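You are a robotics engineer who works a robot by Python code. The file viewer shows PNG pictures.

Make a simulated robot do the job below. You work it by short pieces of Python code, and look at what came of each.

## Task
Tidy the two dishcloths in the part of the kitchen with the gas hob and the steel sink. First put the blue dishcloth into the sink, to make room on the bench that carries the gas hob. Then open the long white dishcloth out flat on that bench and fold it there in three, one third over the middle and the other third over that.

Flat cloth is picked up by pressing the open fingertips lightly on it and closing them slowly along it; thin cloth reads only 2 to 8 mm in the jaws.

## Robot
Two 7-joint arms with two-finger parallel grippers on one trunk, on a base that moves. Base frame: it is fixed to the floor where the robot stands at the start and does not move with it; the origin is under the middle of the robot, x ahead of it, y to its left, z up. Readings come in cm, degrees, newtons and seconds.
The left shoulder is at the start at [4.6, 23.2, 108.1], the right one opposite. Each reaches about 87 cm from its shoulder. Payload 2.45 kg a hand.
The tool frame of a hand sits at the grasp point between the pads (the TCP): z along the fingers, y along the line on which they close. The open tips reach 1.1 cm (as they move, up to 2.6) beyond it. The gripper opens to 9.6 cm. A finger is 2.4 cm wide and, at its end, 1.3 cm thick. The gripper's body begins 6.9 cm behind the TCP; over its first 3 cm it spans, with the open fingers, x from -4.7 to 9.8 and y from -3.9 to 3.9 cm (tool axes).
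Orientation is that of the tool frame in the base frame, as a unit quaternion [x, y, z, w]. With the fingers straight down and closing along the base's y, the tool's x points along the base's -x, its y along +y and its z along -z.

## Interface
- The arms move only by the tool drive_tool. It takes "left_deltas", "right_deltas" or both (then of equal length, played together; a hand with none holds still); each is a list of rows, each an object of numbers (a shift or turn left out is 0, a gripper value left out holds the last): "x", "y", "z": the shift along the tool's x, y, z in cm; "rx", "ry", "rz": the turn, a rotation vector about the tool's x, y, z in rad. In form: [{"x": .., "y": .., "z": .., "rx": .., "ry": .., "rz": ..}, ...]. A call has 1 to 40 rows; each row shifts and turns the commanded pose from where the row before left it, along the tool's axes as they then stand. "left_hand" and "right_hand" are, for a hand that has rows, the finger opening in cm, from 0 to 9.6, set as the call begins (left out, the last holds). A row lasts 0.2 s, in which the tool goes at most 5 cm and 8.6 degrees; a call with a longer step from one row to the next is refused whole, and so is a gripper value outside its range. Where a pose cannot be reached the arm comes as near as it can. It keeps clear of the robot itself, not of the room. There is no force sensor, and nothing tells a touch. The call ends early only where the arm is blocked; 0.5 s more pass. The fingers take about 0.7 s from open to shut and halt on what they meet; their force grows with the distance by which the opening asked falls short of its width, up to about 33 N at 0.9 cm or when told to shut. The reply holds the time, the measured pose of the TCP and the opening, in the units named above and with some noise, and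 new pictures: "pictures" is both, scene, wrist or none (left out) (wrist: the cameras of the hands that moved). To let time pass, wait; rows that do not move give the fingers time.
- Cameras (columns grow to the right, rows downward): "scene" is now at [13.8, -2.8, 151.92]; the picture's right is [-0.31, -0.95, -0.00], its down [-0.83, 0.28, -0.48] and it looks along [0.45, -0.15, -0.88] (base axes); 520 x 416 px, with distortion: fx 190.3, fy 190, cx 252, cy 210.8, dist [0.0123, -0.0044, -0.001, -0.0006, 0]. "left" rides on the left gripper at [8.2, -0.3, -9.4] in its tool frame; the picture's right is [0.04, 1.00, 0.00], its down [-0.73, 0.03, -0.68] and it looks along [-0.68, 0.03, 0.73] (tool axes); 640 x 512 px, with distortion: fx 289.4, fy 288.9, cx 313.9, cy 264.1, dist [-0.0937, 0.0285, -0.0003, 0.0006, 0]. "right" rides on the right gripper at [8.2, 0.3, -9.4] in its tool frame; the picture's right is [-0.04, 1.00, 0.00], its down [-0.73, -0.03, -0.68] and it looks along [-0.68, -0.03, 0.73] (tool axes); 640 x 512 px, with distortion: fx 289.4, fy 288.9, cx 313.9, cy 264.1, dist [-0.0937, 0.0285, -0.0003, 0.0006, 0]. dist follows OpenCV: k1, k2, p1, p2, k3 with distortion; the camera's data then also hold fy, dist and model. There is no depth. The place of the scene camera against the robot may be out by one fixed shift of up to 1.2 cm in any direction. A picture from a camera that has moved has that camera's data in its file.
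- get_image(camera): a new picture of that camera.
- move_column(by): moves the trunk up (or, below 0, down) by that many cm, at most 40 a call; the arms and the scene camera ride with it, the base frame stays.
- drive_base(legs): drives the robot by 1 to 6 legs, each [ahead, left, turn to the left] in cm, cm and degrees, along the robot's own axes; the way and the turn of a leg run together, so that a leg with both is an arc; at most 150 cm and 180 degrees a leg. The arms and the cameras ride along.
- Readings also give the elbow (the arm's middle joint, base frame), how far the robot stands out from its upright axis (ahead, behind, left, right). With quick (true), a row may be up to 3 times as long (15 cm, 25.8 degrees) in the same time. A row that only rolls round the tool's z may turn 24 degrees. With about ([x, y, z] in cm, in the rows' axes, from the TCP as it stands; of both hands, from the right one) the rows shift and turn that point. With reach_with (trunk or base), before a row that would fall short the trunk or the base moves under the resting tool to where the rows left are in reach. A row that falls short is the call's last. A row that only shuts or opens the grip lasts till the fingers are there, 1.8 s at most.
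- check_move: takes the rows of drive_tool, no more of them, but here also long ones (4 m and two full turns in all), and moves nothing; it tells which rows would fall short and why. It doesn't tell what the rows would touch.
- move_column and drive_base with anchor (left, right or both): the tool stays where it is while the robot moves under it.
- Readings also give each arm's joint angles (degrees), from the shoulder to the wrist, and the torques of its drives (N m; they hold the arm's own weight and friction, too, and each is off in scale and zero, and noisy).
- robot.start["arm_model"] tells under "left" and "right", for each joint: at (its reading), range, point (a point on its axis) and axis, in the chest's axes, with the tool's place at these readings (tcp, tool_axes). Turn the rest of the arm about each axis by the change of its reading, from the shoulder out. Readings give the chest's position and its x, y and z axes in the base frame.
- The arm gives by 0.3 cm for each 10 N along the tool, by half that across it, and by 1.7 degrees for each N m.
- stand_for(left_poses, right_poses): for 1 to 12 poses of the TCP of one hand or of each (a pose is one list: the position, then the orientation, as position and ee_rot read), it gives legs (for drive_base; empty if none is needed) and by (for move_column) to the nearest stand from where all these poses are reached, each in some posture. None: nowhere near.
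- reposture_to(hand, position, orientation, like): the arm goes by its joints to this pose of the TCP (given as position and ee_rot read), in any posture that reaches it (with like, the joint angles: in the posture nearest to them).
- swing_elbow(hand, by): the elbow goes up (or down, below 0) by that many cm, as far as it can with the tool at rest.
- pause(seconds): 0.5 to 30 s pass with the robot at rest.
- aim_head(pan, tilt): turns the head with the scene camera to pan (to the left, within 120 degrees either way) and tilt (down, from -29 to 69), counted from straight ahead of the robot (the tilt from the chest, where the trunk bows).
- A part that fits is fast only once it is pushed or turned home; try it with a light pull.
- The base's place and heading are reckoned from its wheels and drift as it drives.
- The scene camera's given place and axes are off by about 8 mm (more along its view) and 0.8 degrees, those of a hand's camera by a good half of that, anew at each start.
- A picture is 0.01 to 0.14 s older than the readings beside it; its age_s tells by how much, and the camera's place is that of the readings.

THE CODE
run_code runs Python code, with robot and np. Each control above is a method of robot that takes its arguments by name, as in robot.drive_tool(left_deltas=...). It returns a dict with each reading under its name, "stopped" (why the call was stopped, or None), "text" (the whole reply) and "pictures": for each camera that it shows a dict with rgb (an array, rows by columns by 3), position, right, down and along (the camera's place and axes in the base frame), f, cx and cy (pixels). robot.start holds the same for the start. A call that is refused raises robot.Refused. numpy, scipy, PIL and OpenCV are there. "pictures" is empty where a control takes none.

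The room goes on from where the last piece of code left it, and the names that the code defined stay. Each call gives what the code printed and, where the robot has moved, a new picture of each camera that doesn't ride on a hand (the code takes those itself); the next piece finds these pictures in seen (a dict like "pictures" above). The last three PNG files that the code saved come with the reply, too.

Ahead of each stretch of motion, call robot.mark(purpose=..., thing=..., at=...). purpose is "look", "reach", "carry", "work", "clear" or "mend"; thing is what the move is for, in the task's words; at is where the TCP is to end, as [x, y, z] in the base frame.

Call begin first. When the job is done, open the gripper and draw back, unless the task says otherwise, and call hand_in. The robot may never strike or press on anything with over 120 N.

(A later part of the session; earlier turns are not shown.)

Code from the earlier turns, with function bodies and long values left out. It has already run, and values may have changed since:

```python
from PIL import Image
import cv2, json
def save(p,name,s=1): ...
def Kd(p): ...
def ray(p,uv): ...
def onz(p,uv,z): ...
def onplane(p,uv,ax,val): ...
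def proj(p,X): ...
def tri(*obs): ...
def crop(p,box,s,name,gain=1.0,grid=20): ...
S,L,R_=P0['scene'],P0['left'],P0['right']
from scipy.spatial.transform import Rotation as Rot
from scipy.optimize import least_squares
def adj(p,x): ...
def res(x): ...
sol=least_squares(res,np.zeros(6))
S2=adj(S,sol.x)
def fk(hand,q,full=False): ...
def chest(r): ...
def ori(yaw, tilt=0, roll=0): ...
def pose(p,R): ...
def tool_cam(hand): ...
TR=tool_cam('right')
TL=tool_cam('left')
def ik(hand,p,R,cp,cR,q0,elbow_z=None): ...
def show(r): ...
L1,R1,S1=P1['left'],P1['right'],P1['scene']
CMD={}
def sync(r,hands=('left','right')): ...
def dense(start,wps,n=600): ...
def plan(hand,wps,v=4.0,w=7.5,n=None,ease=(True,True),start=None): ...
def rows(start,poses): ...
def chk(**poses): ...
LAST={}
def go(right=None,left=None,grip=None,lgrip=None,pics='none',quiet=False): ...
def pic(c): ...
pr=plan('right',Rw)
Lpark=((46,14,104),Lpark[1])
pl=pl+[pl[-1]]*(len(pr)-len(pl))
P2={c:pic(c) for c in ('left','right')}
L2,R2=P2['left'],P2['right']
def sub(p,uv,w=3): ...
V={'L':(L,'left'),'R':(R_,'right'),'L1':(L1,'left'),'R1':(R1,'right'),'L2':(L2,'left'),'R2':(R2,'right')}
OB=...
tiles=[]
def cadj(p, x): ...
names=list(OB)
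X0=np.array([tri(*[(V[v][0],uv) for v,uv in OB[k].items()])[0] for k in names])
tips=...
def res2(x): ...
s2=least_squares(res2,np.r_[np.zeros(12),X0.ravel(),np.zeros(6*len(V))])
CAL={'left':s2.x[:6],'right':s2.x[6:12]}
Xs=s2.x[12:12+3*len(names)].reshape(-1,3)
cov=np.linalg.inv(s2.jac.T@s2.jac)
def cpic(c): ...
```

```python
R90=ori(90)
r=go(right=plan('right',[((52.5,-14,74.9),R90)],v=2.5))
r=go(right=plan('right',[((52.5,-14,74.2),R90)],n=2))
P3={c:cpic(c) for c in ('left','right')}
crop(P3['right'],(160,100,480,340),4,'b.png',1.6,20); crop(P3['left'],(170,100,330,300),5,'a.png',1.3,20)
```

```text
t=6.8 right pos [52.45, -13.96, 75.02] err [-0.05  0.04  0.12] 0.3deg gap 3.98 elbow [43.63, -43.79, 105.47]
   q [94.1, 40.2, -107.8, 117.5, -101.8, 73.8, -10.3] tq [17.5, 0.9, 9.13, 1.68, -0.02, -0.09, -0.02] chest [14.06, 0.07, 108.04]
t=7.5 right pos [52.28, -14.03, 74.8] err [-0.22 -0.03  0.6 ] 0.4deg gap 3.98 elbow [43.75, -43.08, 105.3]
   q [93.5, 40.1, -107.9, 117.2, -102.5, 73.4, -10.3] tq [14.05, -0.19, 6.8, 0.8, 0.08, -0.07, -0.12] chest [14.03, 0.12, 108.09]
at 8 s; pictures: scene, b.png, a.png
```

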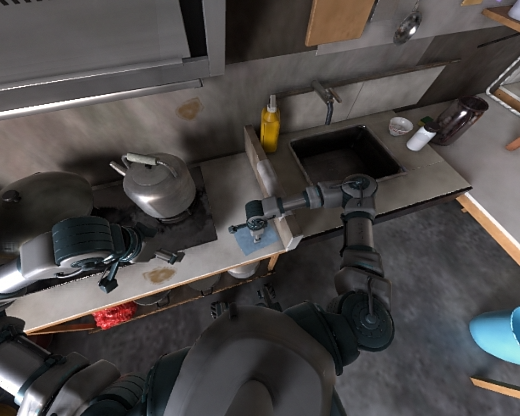

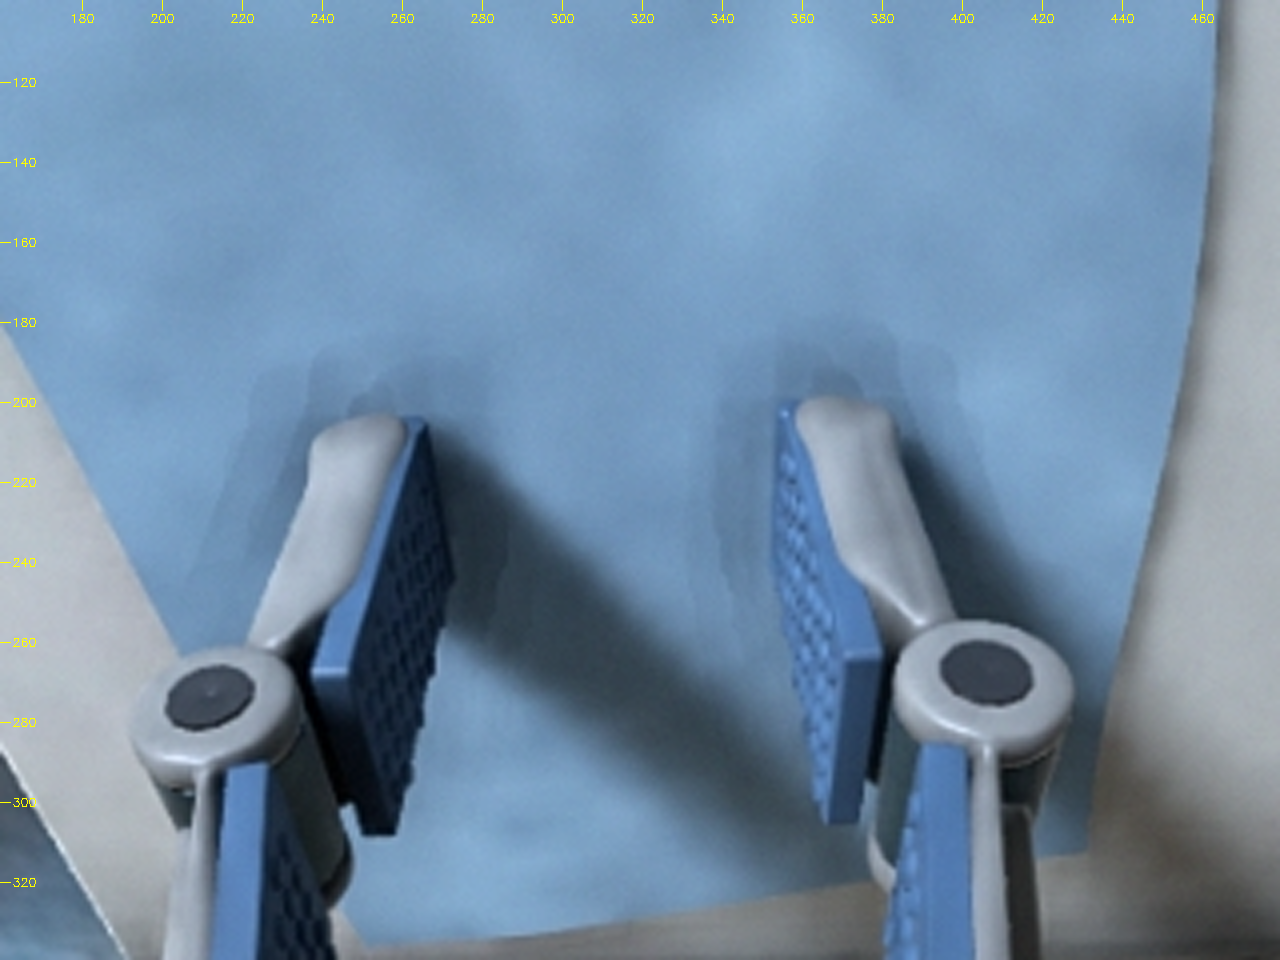

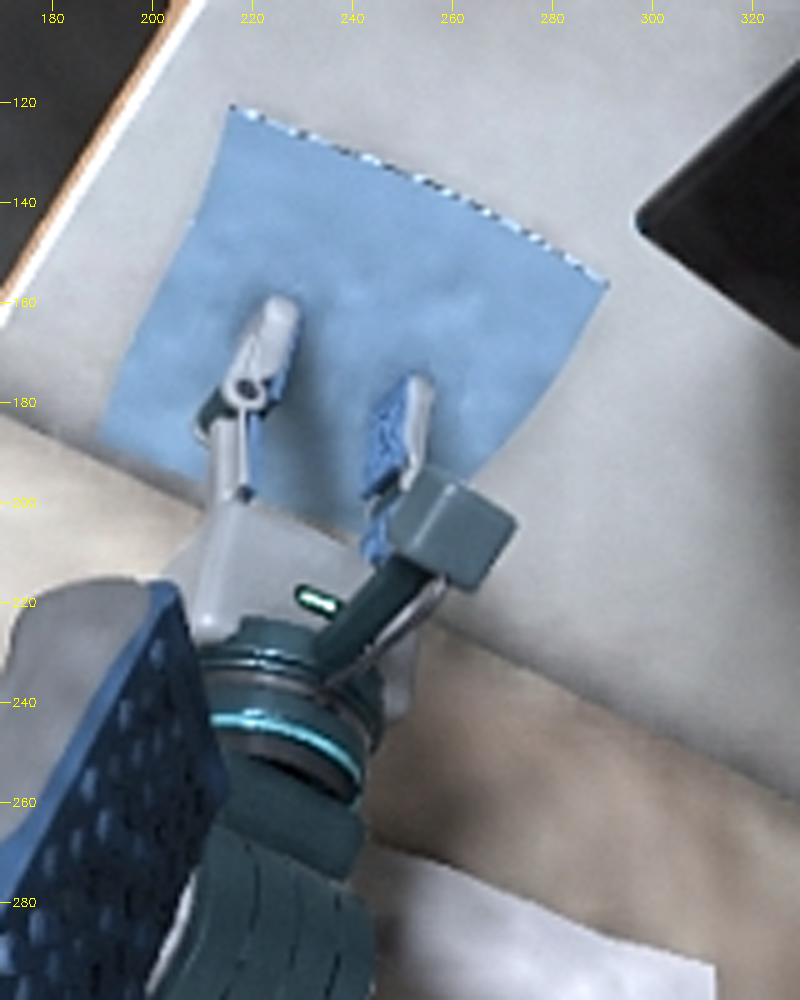

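```python
def hold(n=1): return [CMD['right']]*n
for g in (3.0,2.0,1.0,0.0):
    r=go(right=hold(),grip=g)
P4={c:cpic(c) for c in ('left','right')}
crop(P4['right'],(160,60,480,340),4,'b.png',1.6,20); crop(P4['left'],(170,100,330,300),5,'a.png',1.3,20)
```

```text
t=8.3 right pos [52.49, -14.02, 74.77] err [-0.01 -0.02  0.57] 0.2deg gap 2.79 elbow [43.41, -42.98, 105.65]
   q [93.6, 40.1, -107.8, 117.1, -102.3, 73.4, -10.5] tq [13.96, 0.8, 6.09, 0.62, -0.12, -0.09, -0.08] chest [14.01, 0.13, 108.08]
t=8.9 right pos [52.49, -14.01, 74.78] err [-0.01 -0.01  0.58] 0.2deg gap 1.94 elbow [43.41, -42.98, 105.65]
   q [93.6, 40.1, -107.8, 117.1, -102.3, 73.4, -10.4] tq [13.74, 0.07, 6.09, 0.8, -0.12, -0.15, -0.05] chest [14.01, 0.13, 108.08]
t=9.5 right pos [52.48, -14.0, 74.74] err [-0.02  0.    0.54] 0.2deg gap 0.88 elbow [43.45, -43.07, 104.97]
   q [93.6, 40.1, -107.8, 117.1, -102.4, 73.4, -10.4] tq [14.08, 0.22, 6.39, 0.95, -0.15, -0.15, -0.03] chest [14.02, 0.12, 108.07]
t=14.7 right pos [52.48, -13.93, 74.71] err [-0.02  0.07  0.51] 0.3deg gap 0.25 elbow [43.45, -43.07, 104.97]
   q [93.5, 40.1, -107.9, 117.1, -102.5, 73.3, -10.3] tq [14.3, 0.4, 6.56, 0.95, -0.01, -0.09, -0.06] chest [14.03, 0.12, 108.07]
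at 15 s; pictures: scene, b.png, a.png
```

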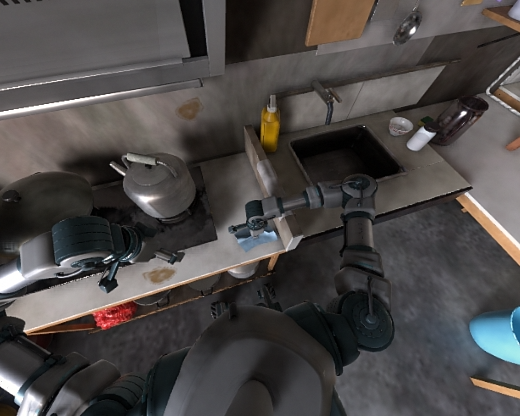

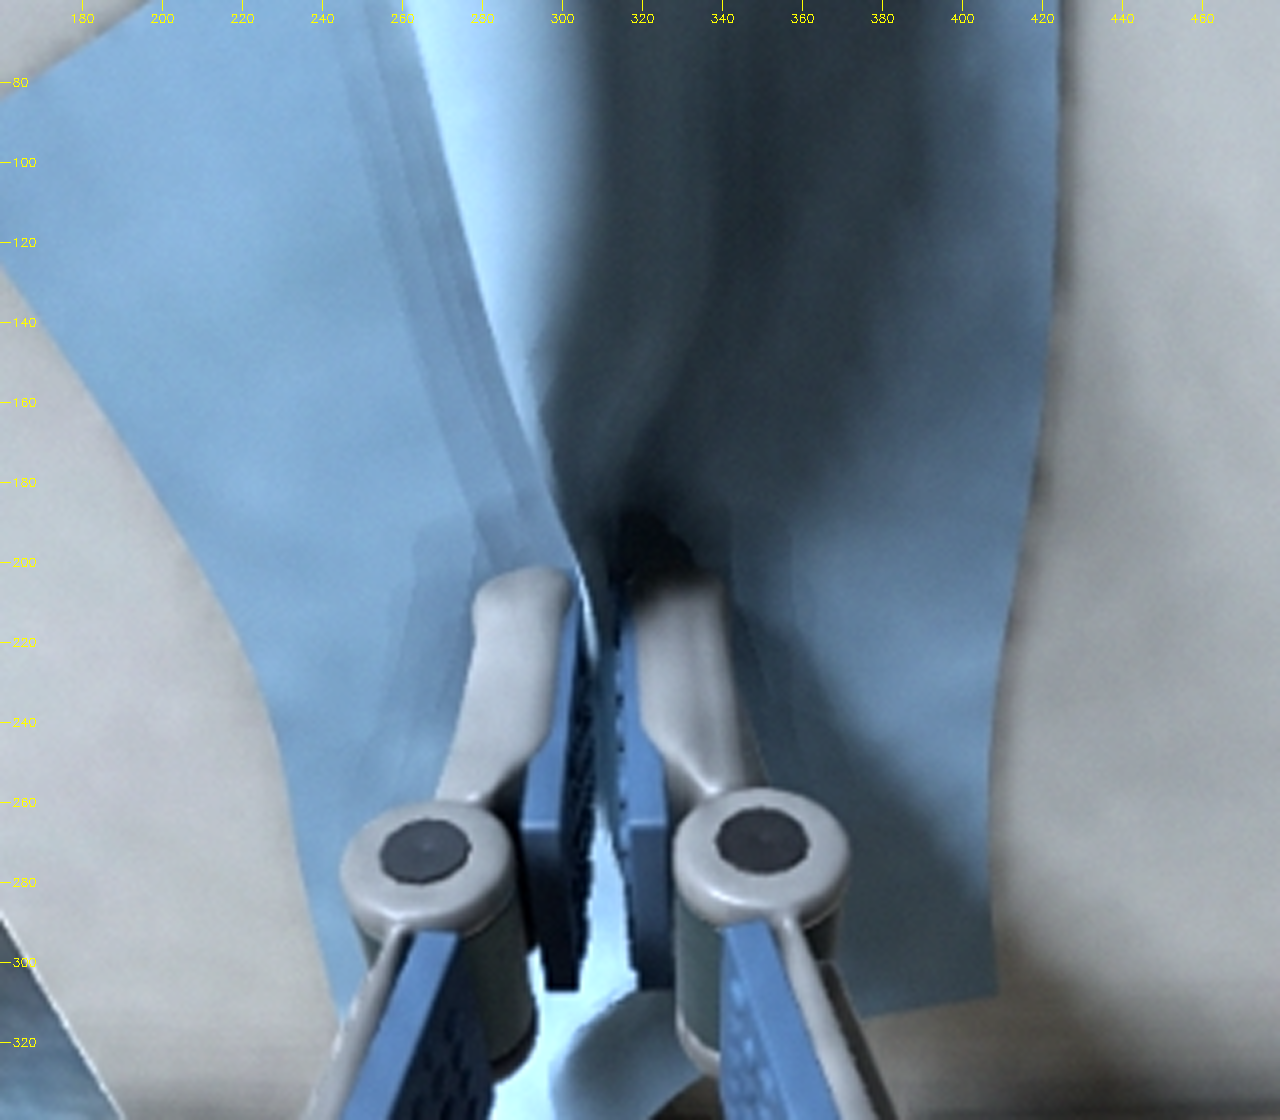

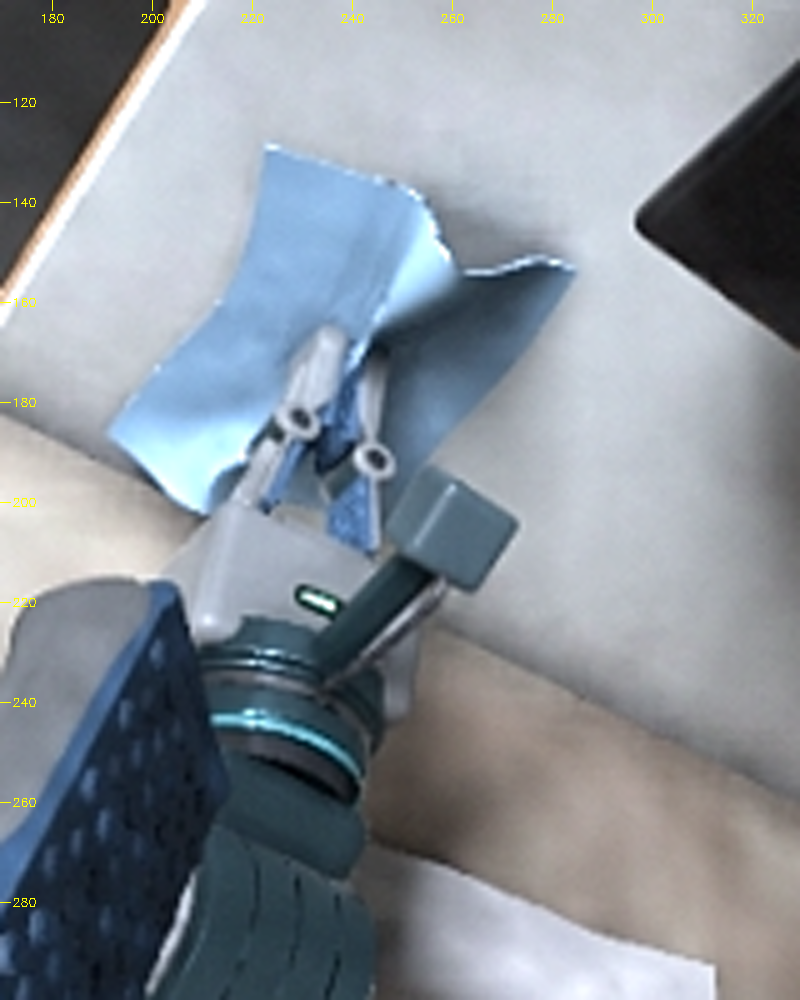

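```python
Sn=adj(seen['scene'],sol.x)
print('tap tip',tri((S2,(315,109)),(Sn,(327.5,124)),(cadj(L2,CAL['left']),(248.5,366))))
print('sink floor far right corner',onplane(S2,(342,135.5),0,92).round(1),onplane(S2,(342,135.5),1,-89).round(1))
print('floor far edge',onplane(S2,(315,140),0,92.5).round(1))
for uv in [(289,141),(365,123),(404,170),(317,196)]: print('rim',onz(Sn,uv,78.8).round(1))
crop(Sn,(270,70,440,220),6,'a.png',2.0,10)
Rw=[((52.8,-13.5,88),R90),((54,-17,100.5),ori(90,3)),((58,-30,104),ori(90,8)),((66,-52,99),ori(90,16)),((71,-60,86),ori(90,20))]
pr=plan('right',Rw,v=4.2); print(len(pr))
pr2=plan('right',[((73,-61,71),ori(90,22))],start=pr[-1])
chk(right=pr+pr2)
r=LAST['r']; q=np.array(r['right_joint angles'],float)
for p,Q in (pr+pr2)[::2]+pr2[-1:]:
    q,e,pts=ik('right',p,Q,*chest(r),q); print(p.round(0),q.round(0),round(e,2),pts[3].round(0),pts[5].round(0))
```

```text
tap tip (array([ 84.58, -59.05,  95.67]), [0.16, 0.16, 0.03])
sink floor far right corner [ 92.  -92.4  65.9] [ 89.  -89.   69.1]
floor far edge [ 92.5 -72.4  67.2]
rim [ 96.5 -48.7  78.8]
rim [ 96.5 -97.4  78.8]
rim [ 59.7 -95.2  78.8]
rim [ 59.3 -46.6  78.8]
22
every row is in reach
[ 53. -14.  76.] [  94.   41. -107.  117. -101.   74.  -12.] 0.0 [ 44. -43. 106.] [ 53. -14.  96.]
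[ 53. -14.  83.] [ 101.   42. -103.  120.  -92.   80.  -12.] 0.0 [ 43. -43. 109.] [ 53. -14. 104.]
[ 53. -14.  91.] [109.  43. -97. 120. -82.  86. -14.] 0.0 [ 42. -44. 113.] [ 53. -14. 112.]
[ 54. -16.  99.] [116.  45. -92. 117. -75.  93. -18.] 0.0 [ 40. -45. 117.] [ 53. -16. 120.]
[ 56. -22. 103.] [120.  53. -90. 114. -75.  98. -28.] 0.0 [ 37. -48. 117.] [ 54. -22. 123.]
[ 58. -30. 104.] [120.  61. -90. 109. -79.  99. -41.] 0.0 [ 33. -51. 116.] [ 55. -30. 124.]
[ 61. -38. 103.] [119.  67. -91. 102. -84.  98. -55.] 0.0 [ 31. -53. 114.] [ 57. -38. 124.]
[ 63. -45. 102.] [117.  71. -93.  92. -88.  93. -68.] 0.0 [ 29. -54. 113.] [ 58. -45. 122.]
[ 66. -52.  99.] [113.  71. -94.  80. -89.  86. -81.] 0.0 [ 29. -54. 112.] [ 60. -52. 119.]
[ 69. -57.  93.] [106.  69. -95.  68. -88.  76. -91.] 0.0 [ 31. -54. 110.] [ 62. -57. 113.]
[ 71. -60.  87.] [ 99.  66. -96.  59. -85.  67. -97.] 0.0 [ 33. -53. 108.] [ 64. -60. 107.]
[ 71. -60.  85.] [  95.   64.  -96.   55.  -83.   64. -100.] 0.0 [ 33. -52. 107.] [ 64. -60. 104.]
[ 72. -61.  78.] [  87.   60.  -95.   48.  -79.   56. -104.] 0.0 [ 35. -51. 104.] [ 65. -61.  97.]
[ 73. -61.  72.] [  79.   53.  -92.   36.  -74.   51. -113.] 0.0 [ 37. -48. 101.] [ 65. -61.  91.]
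[ 73. -61.  71.] [  78.   51.  -91.   32.  -72.   51. -115.] 0.0 [ 38. -48. 100.] [ 65. -61.  90.]
at 15 s; pictures: scene, a.png
```

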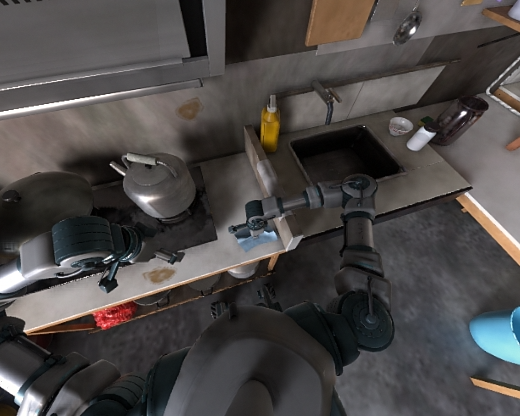

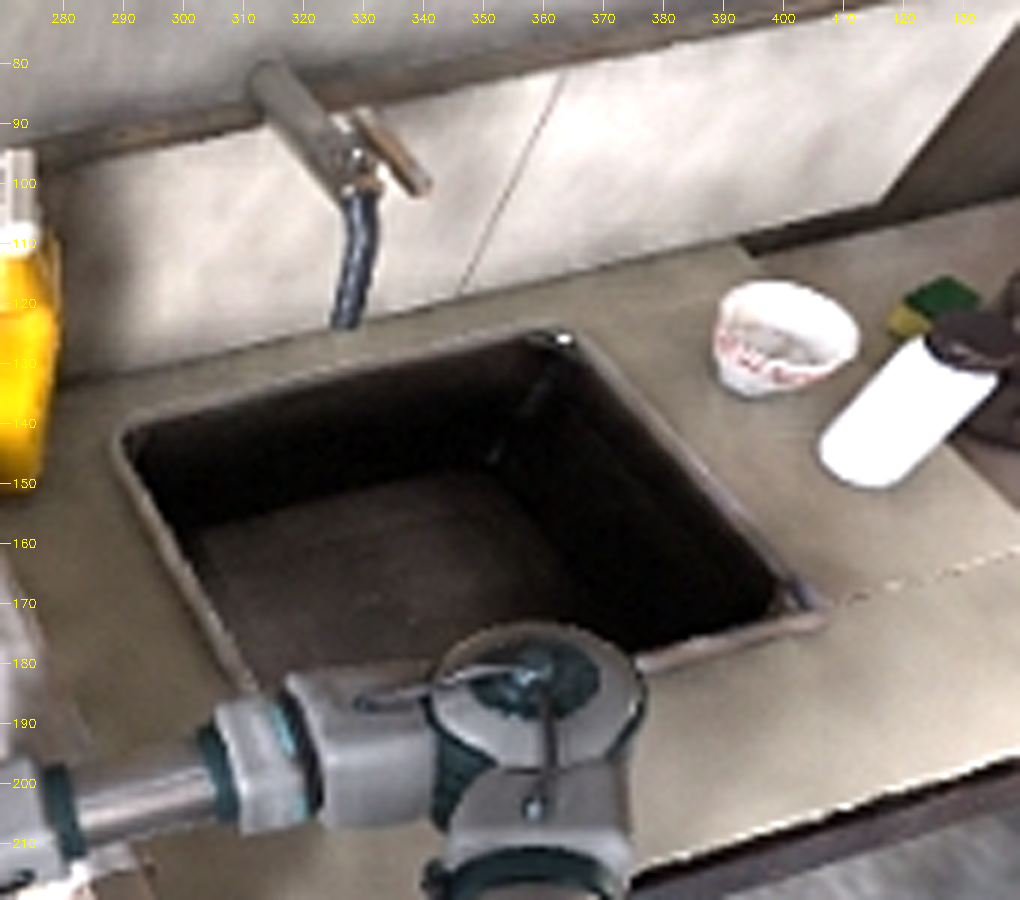

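```python
Rw=[((52.8,-13.5,88),R90),((54,-17,100.5),ori(90,3)),((58,-30,104),ori(90,8)),((66,-52,99),ori(90,16)),((71,-60,87),ori(90,20)),((73,-61,75),ori(90,22))]
pr=plan('right',Rw,v=4.2); print(len(pr))
robot.mark(purpose='carry',thing='blue dishcloth',at=[73,-61,75])
r=go(right=pr)
P5={c:cpic(c) for c in ('left','right')}
crop(P5['right'],(0,0,640,512),2,'b.png',1.8,40); save(P5['left'],'a.png',2)
```

```text
25
t=20.8 right pos [72.98, -60.97, 75.31] err [-0.02  0.03  0.31] 0.3deg gap 0.25 elbow [35.96, -50.81, 103.61]
   q [84.6, 58.2, -95.0, 45.3, -77.4, 52.4, -106.0] tq [18.03, 3.86, 6.88, -0.85, 0.13, -0.4, -0.06] chest [13.95, -0.16, 108.16]
at 21 s; pictures: scene, b.png, a.png
```

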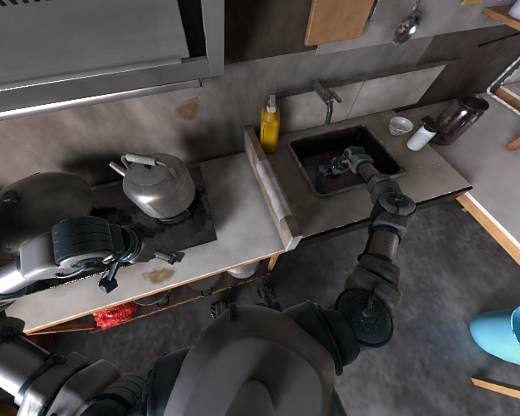

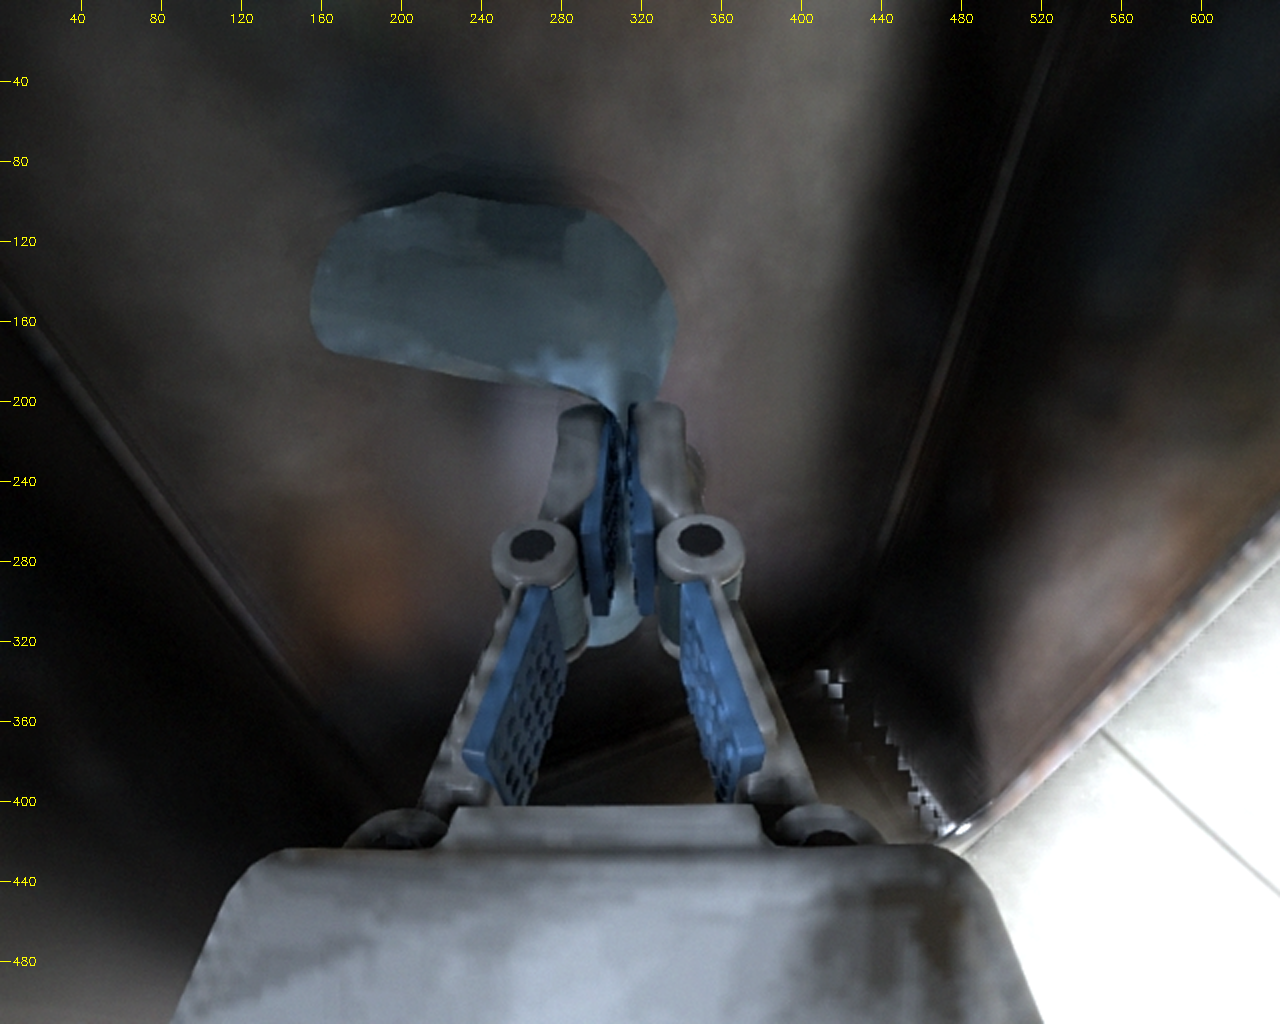

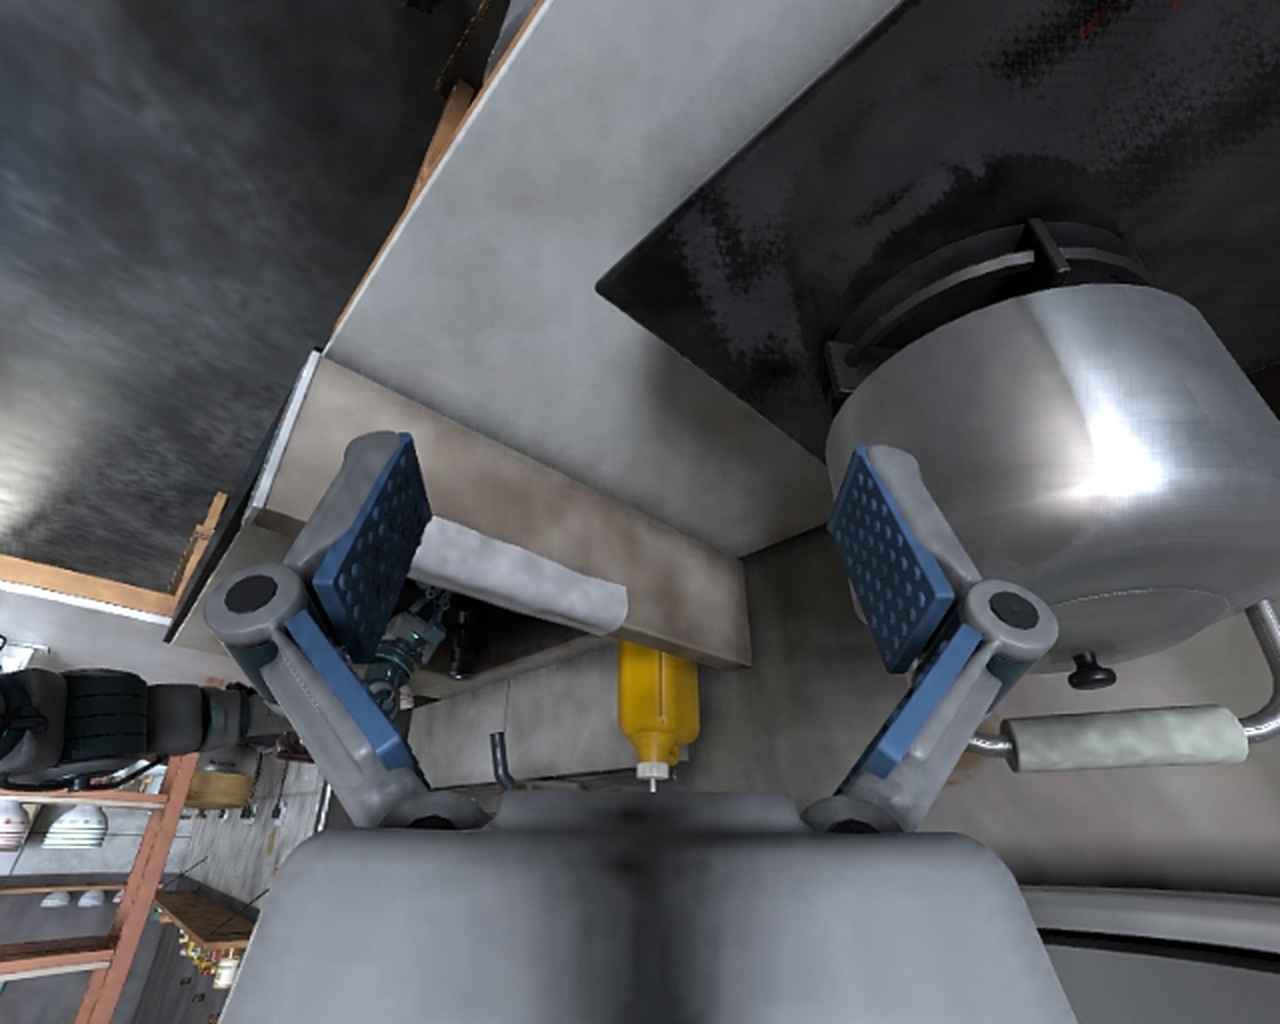

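```python
robot.mark(purpose='clear',thing='blue dishcloth',at=[73,-61,75])
r=go(right=hold(),grip=4.0)
Rw=[((70,-59,86),ori(90,18)),((62,-46,96),ori(90,9)),((54.5,-31,98.5),ori(90,1)),((53.3,-26.6,96),R90)]
pr=plan('right',Rw,v=4.2); print(len(pr))
robot.mark(purpose='reach',thing='long white dishcloth',at=[53.3,-26.6,91])
r=go(right=pr)
P6={c:cpic(c) for c in ('left','right','scene')}
crop(P6['right'],(0,0,640,512),2,'b.png',1.5,40); crop(P6['scene'],(230,110,400,260),6,'a.png',2.0,10)
```

```text
t=22.0 right pos [72.81, -61.07, 75.22] err [-0.19 -0.07  0.22] 0.2deg gap 4.01 elbow [35.35, -50.87, 103.28]
   q [84.4, 58.2, -94.9, 45.2, -77.3, 52.5, -106.2] tq [18.09, 3.36, 6.92, -0.8, 0.14, -0.47, -0.04] chest [13.95, -0.16, 108.16]
15
t=26.2 right pos [53.1, -26.53, 96.08] err [-0.2   0.07  0.08] 0.2deg gap 4.01 elbow [33.67, -51.96, 113.34]
   q [114.0, 61.6, -93.4, 119.9, -77.7, 95.7, -31.1] tq [13.6, -2.92, 8.82, -1.34, -0.08, -0.12, -0.02] chest [14.05, -0.07, 108.15]
at 26 s; pictures: scene, b.png, a.png
```

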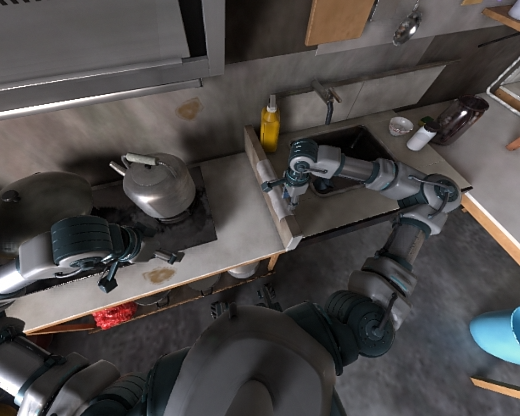

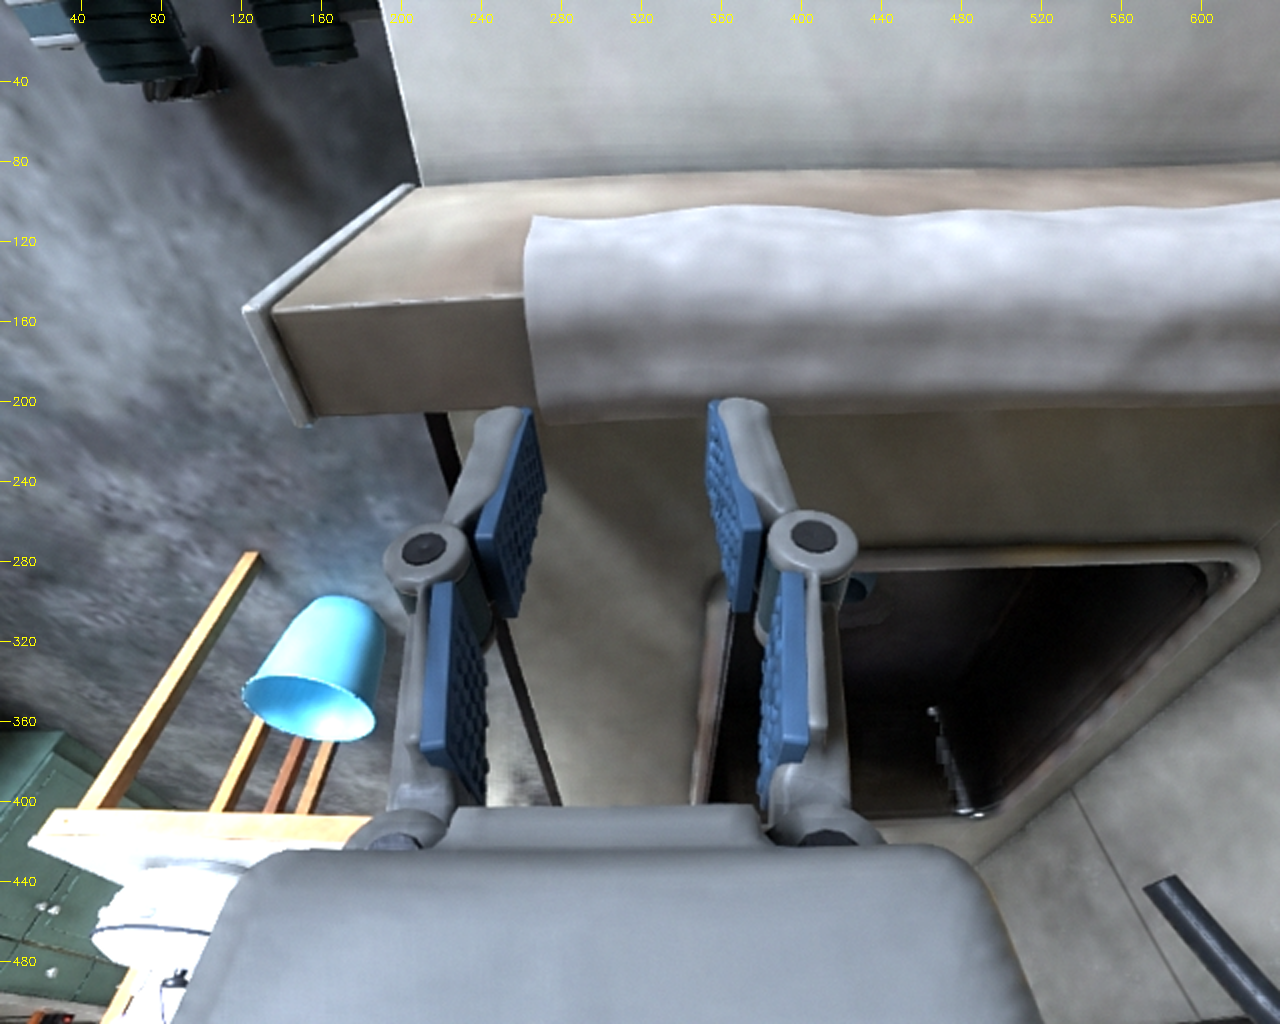

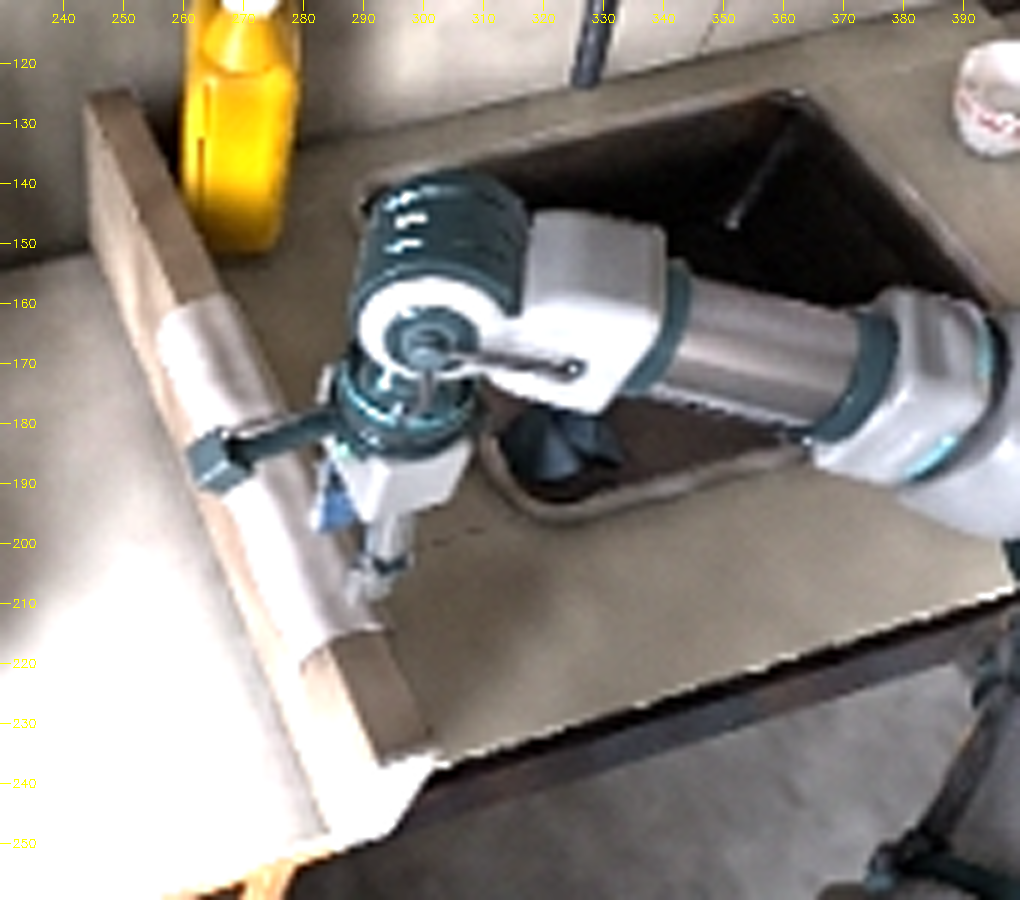

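```python
R6=P6['right']
for uv in [(261.5,147.5),(264,175),(267,203),(136,155),(156,207.5),(200,151.5),(200,206)]:
    print(uv,onz(R6,uv,88.4).round(2))
print('wNL',tri((R6,(266.5,107)),(cadj(L1,CAL['left']),(94,41.3)),(cadj(R1,CAL['right']),(447,172))))
print('cap TL',tri((R6,(121.5,154)),(cadj(R1,CAL['right']),(471.5,86)),(cadj(L,CAL['left']),(69.2,78.5))))
print('board TL',tri((R6,(137,155)),(cadj(R1,CAL['right']),(466.5,96.5)),(cadj(L,CAL['left']),(73,89.5))))
print('board TR',tri((R6,(156,207.5)),(cadj(R1,CAL['right']),(423.5,96.5)),(cadj(L,CAL['left']),(28.5,87))))
```

```text
(261.5, 147.5) [ 50.5 -24.8  88.4]
(264, 175) [ 50.37 -26.53  88.4 ]
(267, 203) [ 50.24 -28.54  88.4 ]
(136, 155) [ 42.73 -24.67  88.4 ]
(156, 207.5) [ 42.47 -28.39  88.4 ]
(200, 151.5) [ 46.78 -24.78  88.4 ]
(200, 206) [ 45.62 -28.49  88.4 ]
wNL (array([ 50.46, -23.24,  84.94]), [0.19, 0.27, 0.15])
cap TL (array([ 41.61, -24.55,  88.26]), [0.11, 0.16, 0.08])
board TL (array([ 42.45, -24.73,  88.14]), [0.15, 0.2, 0.08])
board TR (array([ 42.32, -28.4 ,  88.33]), [0.1, 0.15, 0.06])
at 26 s; pictures: none, as the robot has not moved
```

```python
r=go(right=plan('right',[((53.4,-26.55,90.6),R90)],v=1.6))
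P7={c:cpic(c) for c in ('left','right')}
crop(P7['right'],(160,100,480,340),4,'b.png',1.3,20)
```

```text
t=27.7 right pos [53.21, -26.59, 91.19] err [-0.19 -0.04  0.59] 0.2deg gap 4.08 elbow [34.03, -52.08, 111.36]
   q [110.2, 62.1, -97.8, 121.4, -83.2, 89.9, -30.9] tq [10.47, -2.27, 6.31, -0.57, -0.05, -0.37, -0.08] chest [13.86, 0.1, 108.07]
at 29 s; pictures: scene, b.png
```

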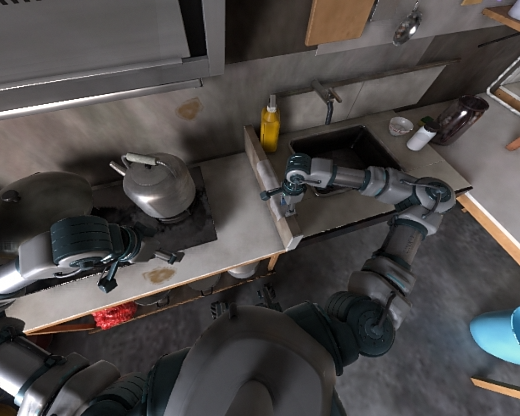

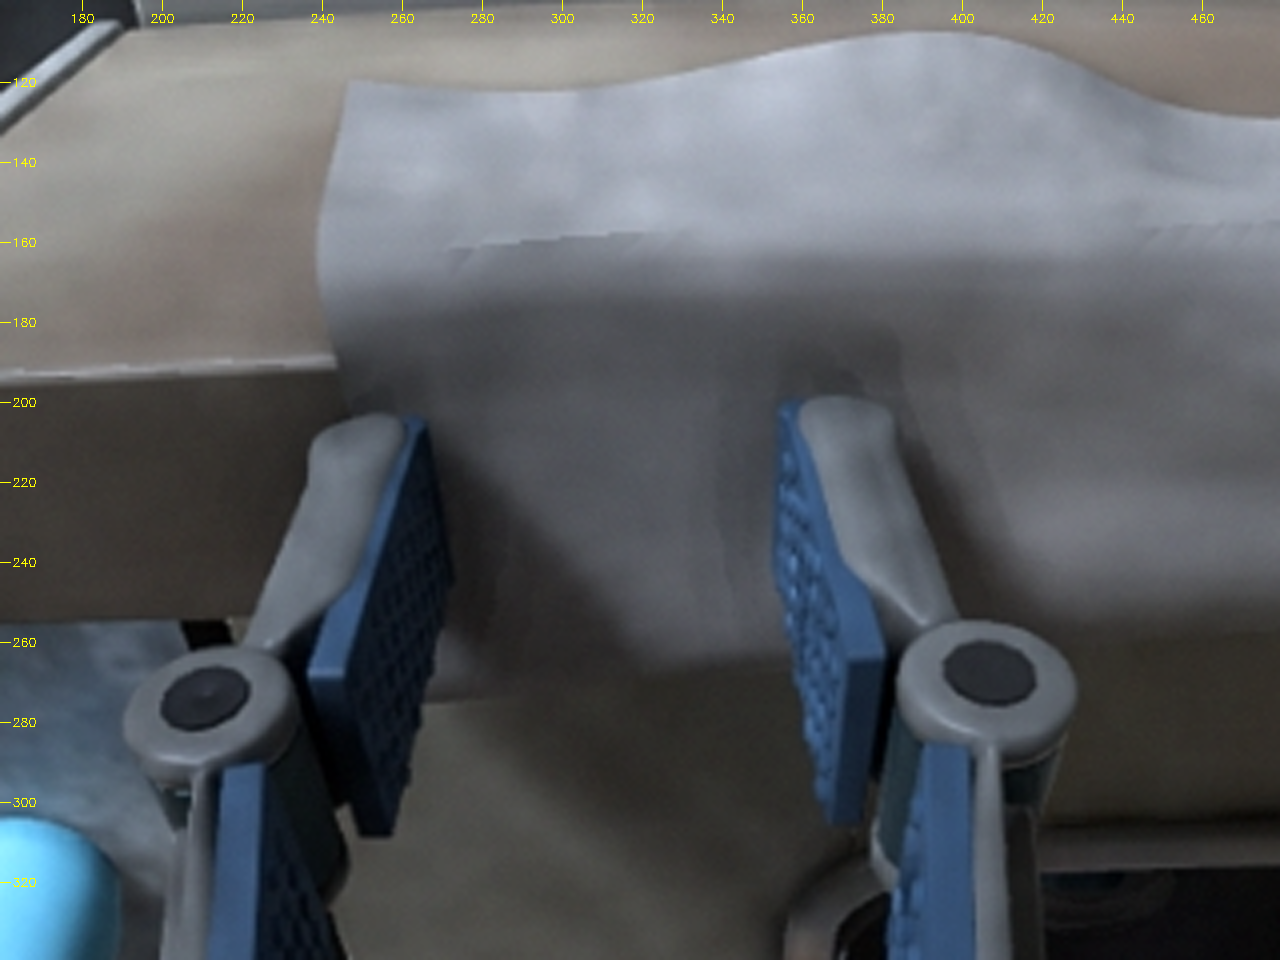

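```python
for g in (3.0,2.0,1.0,0.0):
    r=go(right=hold(),grip=g,quiet=True)
P8={c:cpic(c) for c in ('left','right')}
crop(P8['right'],(160,40,520,340),3.5,'b.png',1.3,20); crop(P8['left'],(160,220,340,360),6,'a.png',1.3,20)
```

```text
t=29.6 right pos [53.26, -26.5, 91.13] err [-0.14  0.05  0.53] 0.2deg gap 2.85 elbow [34.03, -52.08, 111.36]
t=30.5 right pos [53.2, -26.57, 91.24] err [-0.2  -0.02  0.64] 0.3deg gap 1.9 elbow [34.03, -52.08, 111.36]
t=31.4 right pos [53.24, -26.6, 91.21] err [-0.16 -0.05  0.61] 0.2deg gap 1.01 elbow [34.03, -52.08, 111.36]
t=37.0 right pos [53.36, -26.58, 91.22] err [-0.04 -0.03  0.62] 0.1deg gap 0.23 elbow [34.03, -52.08, 111.36]
at 37 s; pictures: scene, b.png, a.png
```

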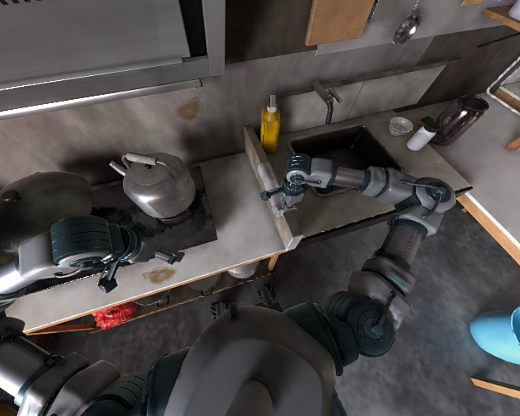

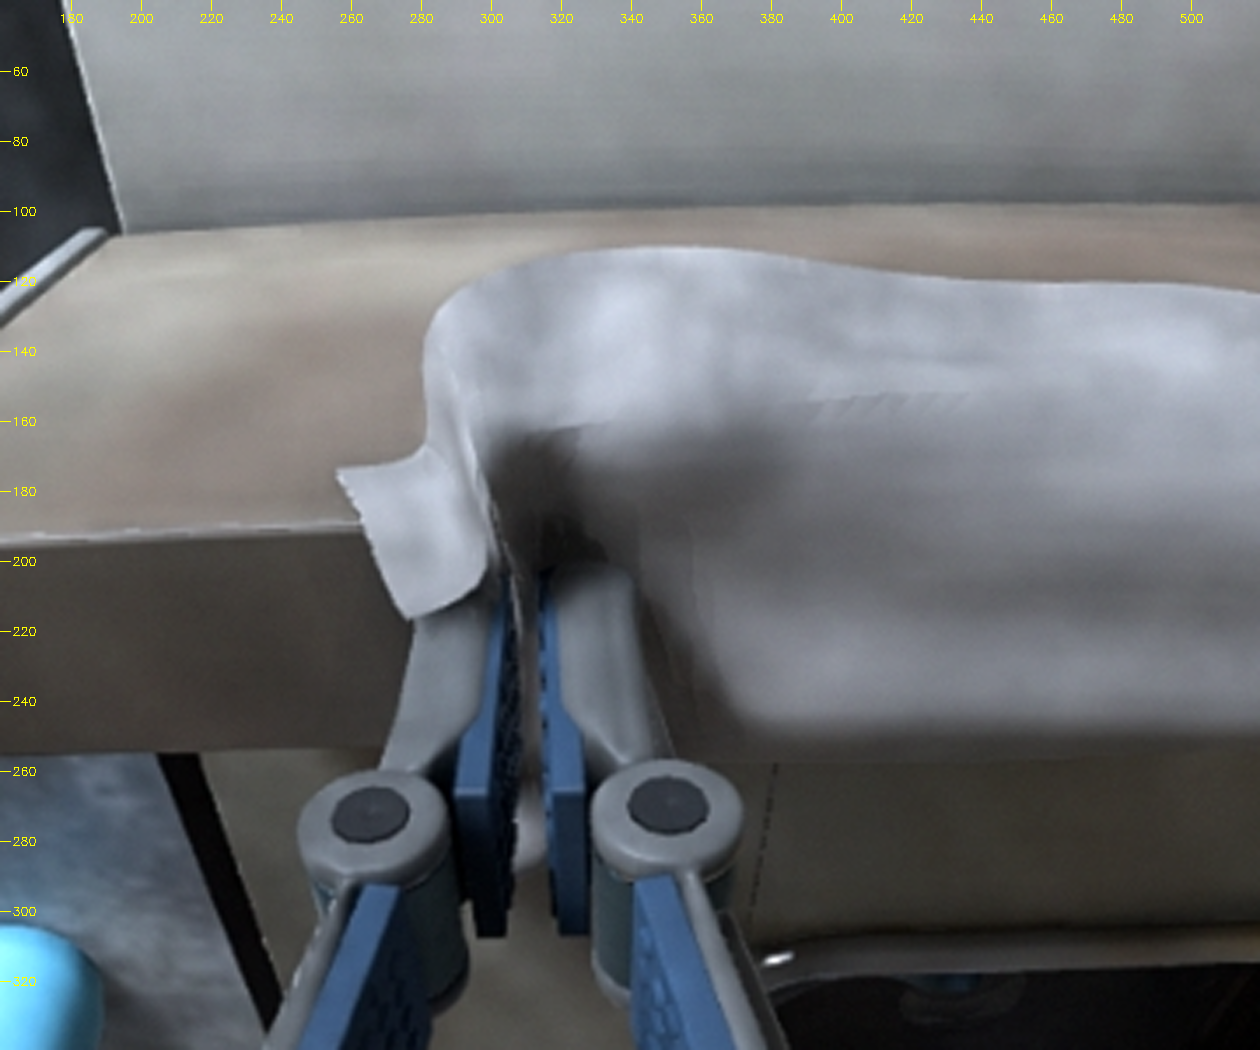

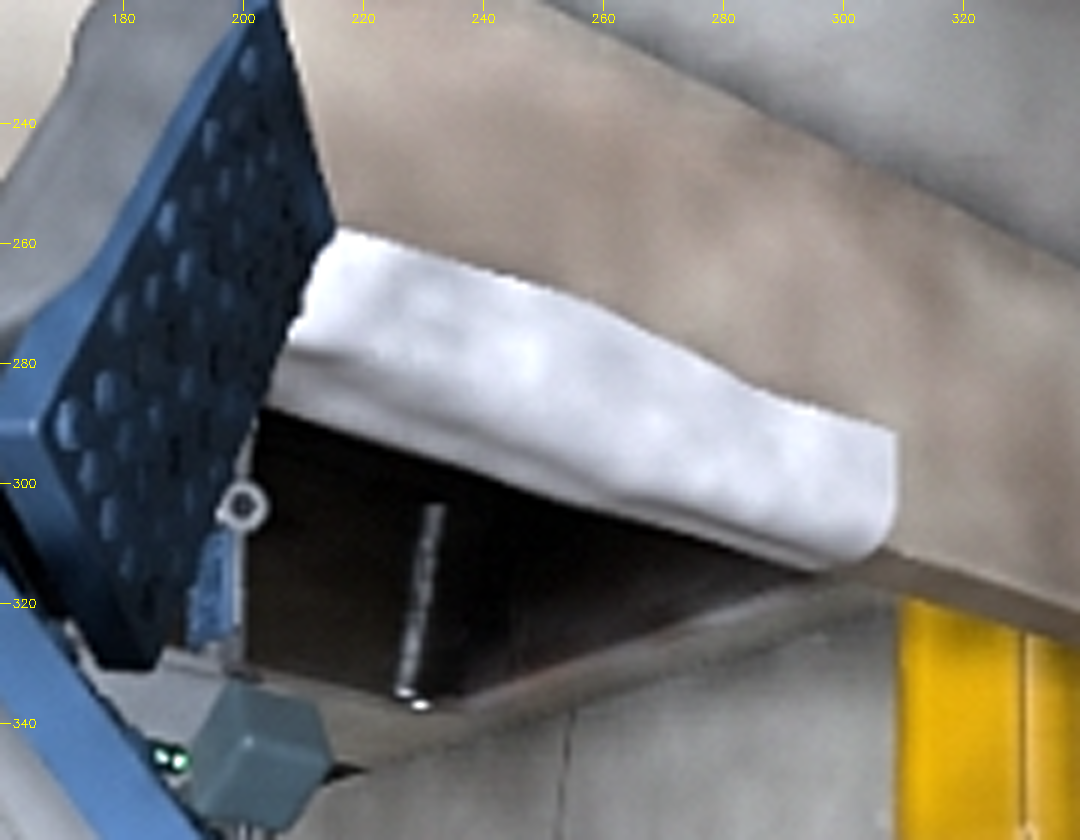

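```python
Rw=[((55,-26.55,97),ori(90,3)),((60,-26,106),ori(90,12)),((66.5,-22.5,111.5),ori(90,20)),((73,-14,109),ori(90,22)),((76,-11.5,102.5),ori(90,20))]
pr=plan('right',Rw,v=2.6); print(len(pr))
chk(right=pr)
r=LAST['r']; q=np.array(r['right_joint angles'],float)
for p,Q in pr[::3]+pr[-1:]:
    q,e,pts=ik('right',p,Q,*chest(r),q); print(p.round(0),q.round(0),round(e,2),pts[3].round(0),pts[5].round(0))
robot.mark(purpose='carry',thing='long white dishcloth',at=[76,-11.5,102.5])
r=go(right=pr)
P9={c:cpic(c) for c in ('left','right','scene')}
crop(P9['right'],(0,0,640,512),2,'b.png',1.3,40); crop(P9['left'],(180,160,460,420),4,'a.png',1.3,20); crop(P9['scene'],(170,90,330,260),6,'c.png',1.2,10)
```

```text
20
every row is in reach
[ 54. -27.  92.] [110.  62. -98. 120. -83.  90. -33.] 0.0 [ 34. -52. 112.] [ 53. -27. 112.]
[ 55. -27.  98.] [116.  60. -94. 116. -79.  95. -34.] 0.0 [ 34. -51. 114.] [ 54. -27. 119.]
[ 59. -26. 105.] [121.  56. -91. 109. -80.  97. -37.] 0.0 [ 35. -50. 117.] [ 55. -26. 125.]
[ 64. -24. 110.] [124.  49. -89.  99. -83.  97. -40.] 0.0 [ 38. -47. 119.] [ 58. -24. 130.]
[ 69. -20. 111.] [123.  39. -90.  89. -86.  93. -40.] 0.0 [ 41. -42. 121.] [ 62. -20. 130.]
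[ 73. -14. 109.] [120.  29. -91.  80. -89.  89. -39.] 0.0 [ 45. -37. 120.] [ 65. -14. 128.]
[ 76. -12. 103.] [115.  24. -93.  74. -91.  85. -40.] 0.0 [ 47. -34. 118.] [ 69. -12. 123.]
[ 76. -11. 102.] [114.  24. -94.  74. -91.  84. -40.] 0.0 [ 47. -34. 117.] [ 69. -12. 122.]
t=42.2 right pos [75.93, -11.53, 102.71] err [-0.07 -0.03  0.21] 0.4deg gap 0.23 elbow [46.83, -34.52, 117.17]
   q [113.9, 24.2, -92.0, 75.6, -92.6, 85.9, -38.2] tq [22.56, 0.14, 9.6, -1.14, -0.23, -0.24, -0.09] chest [14.13, 0.09, 108.05]
at 44 s; pictures: scene, b.png, a.png, c.png
```

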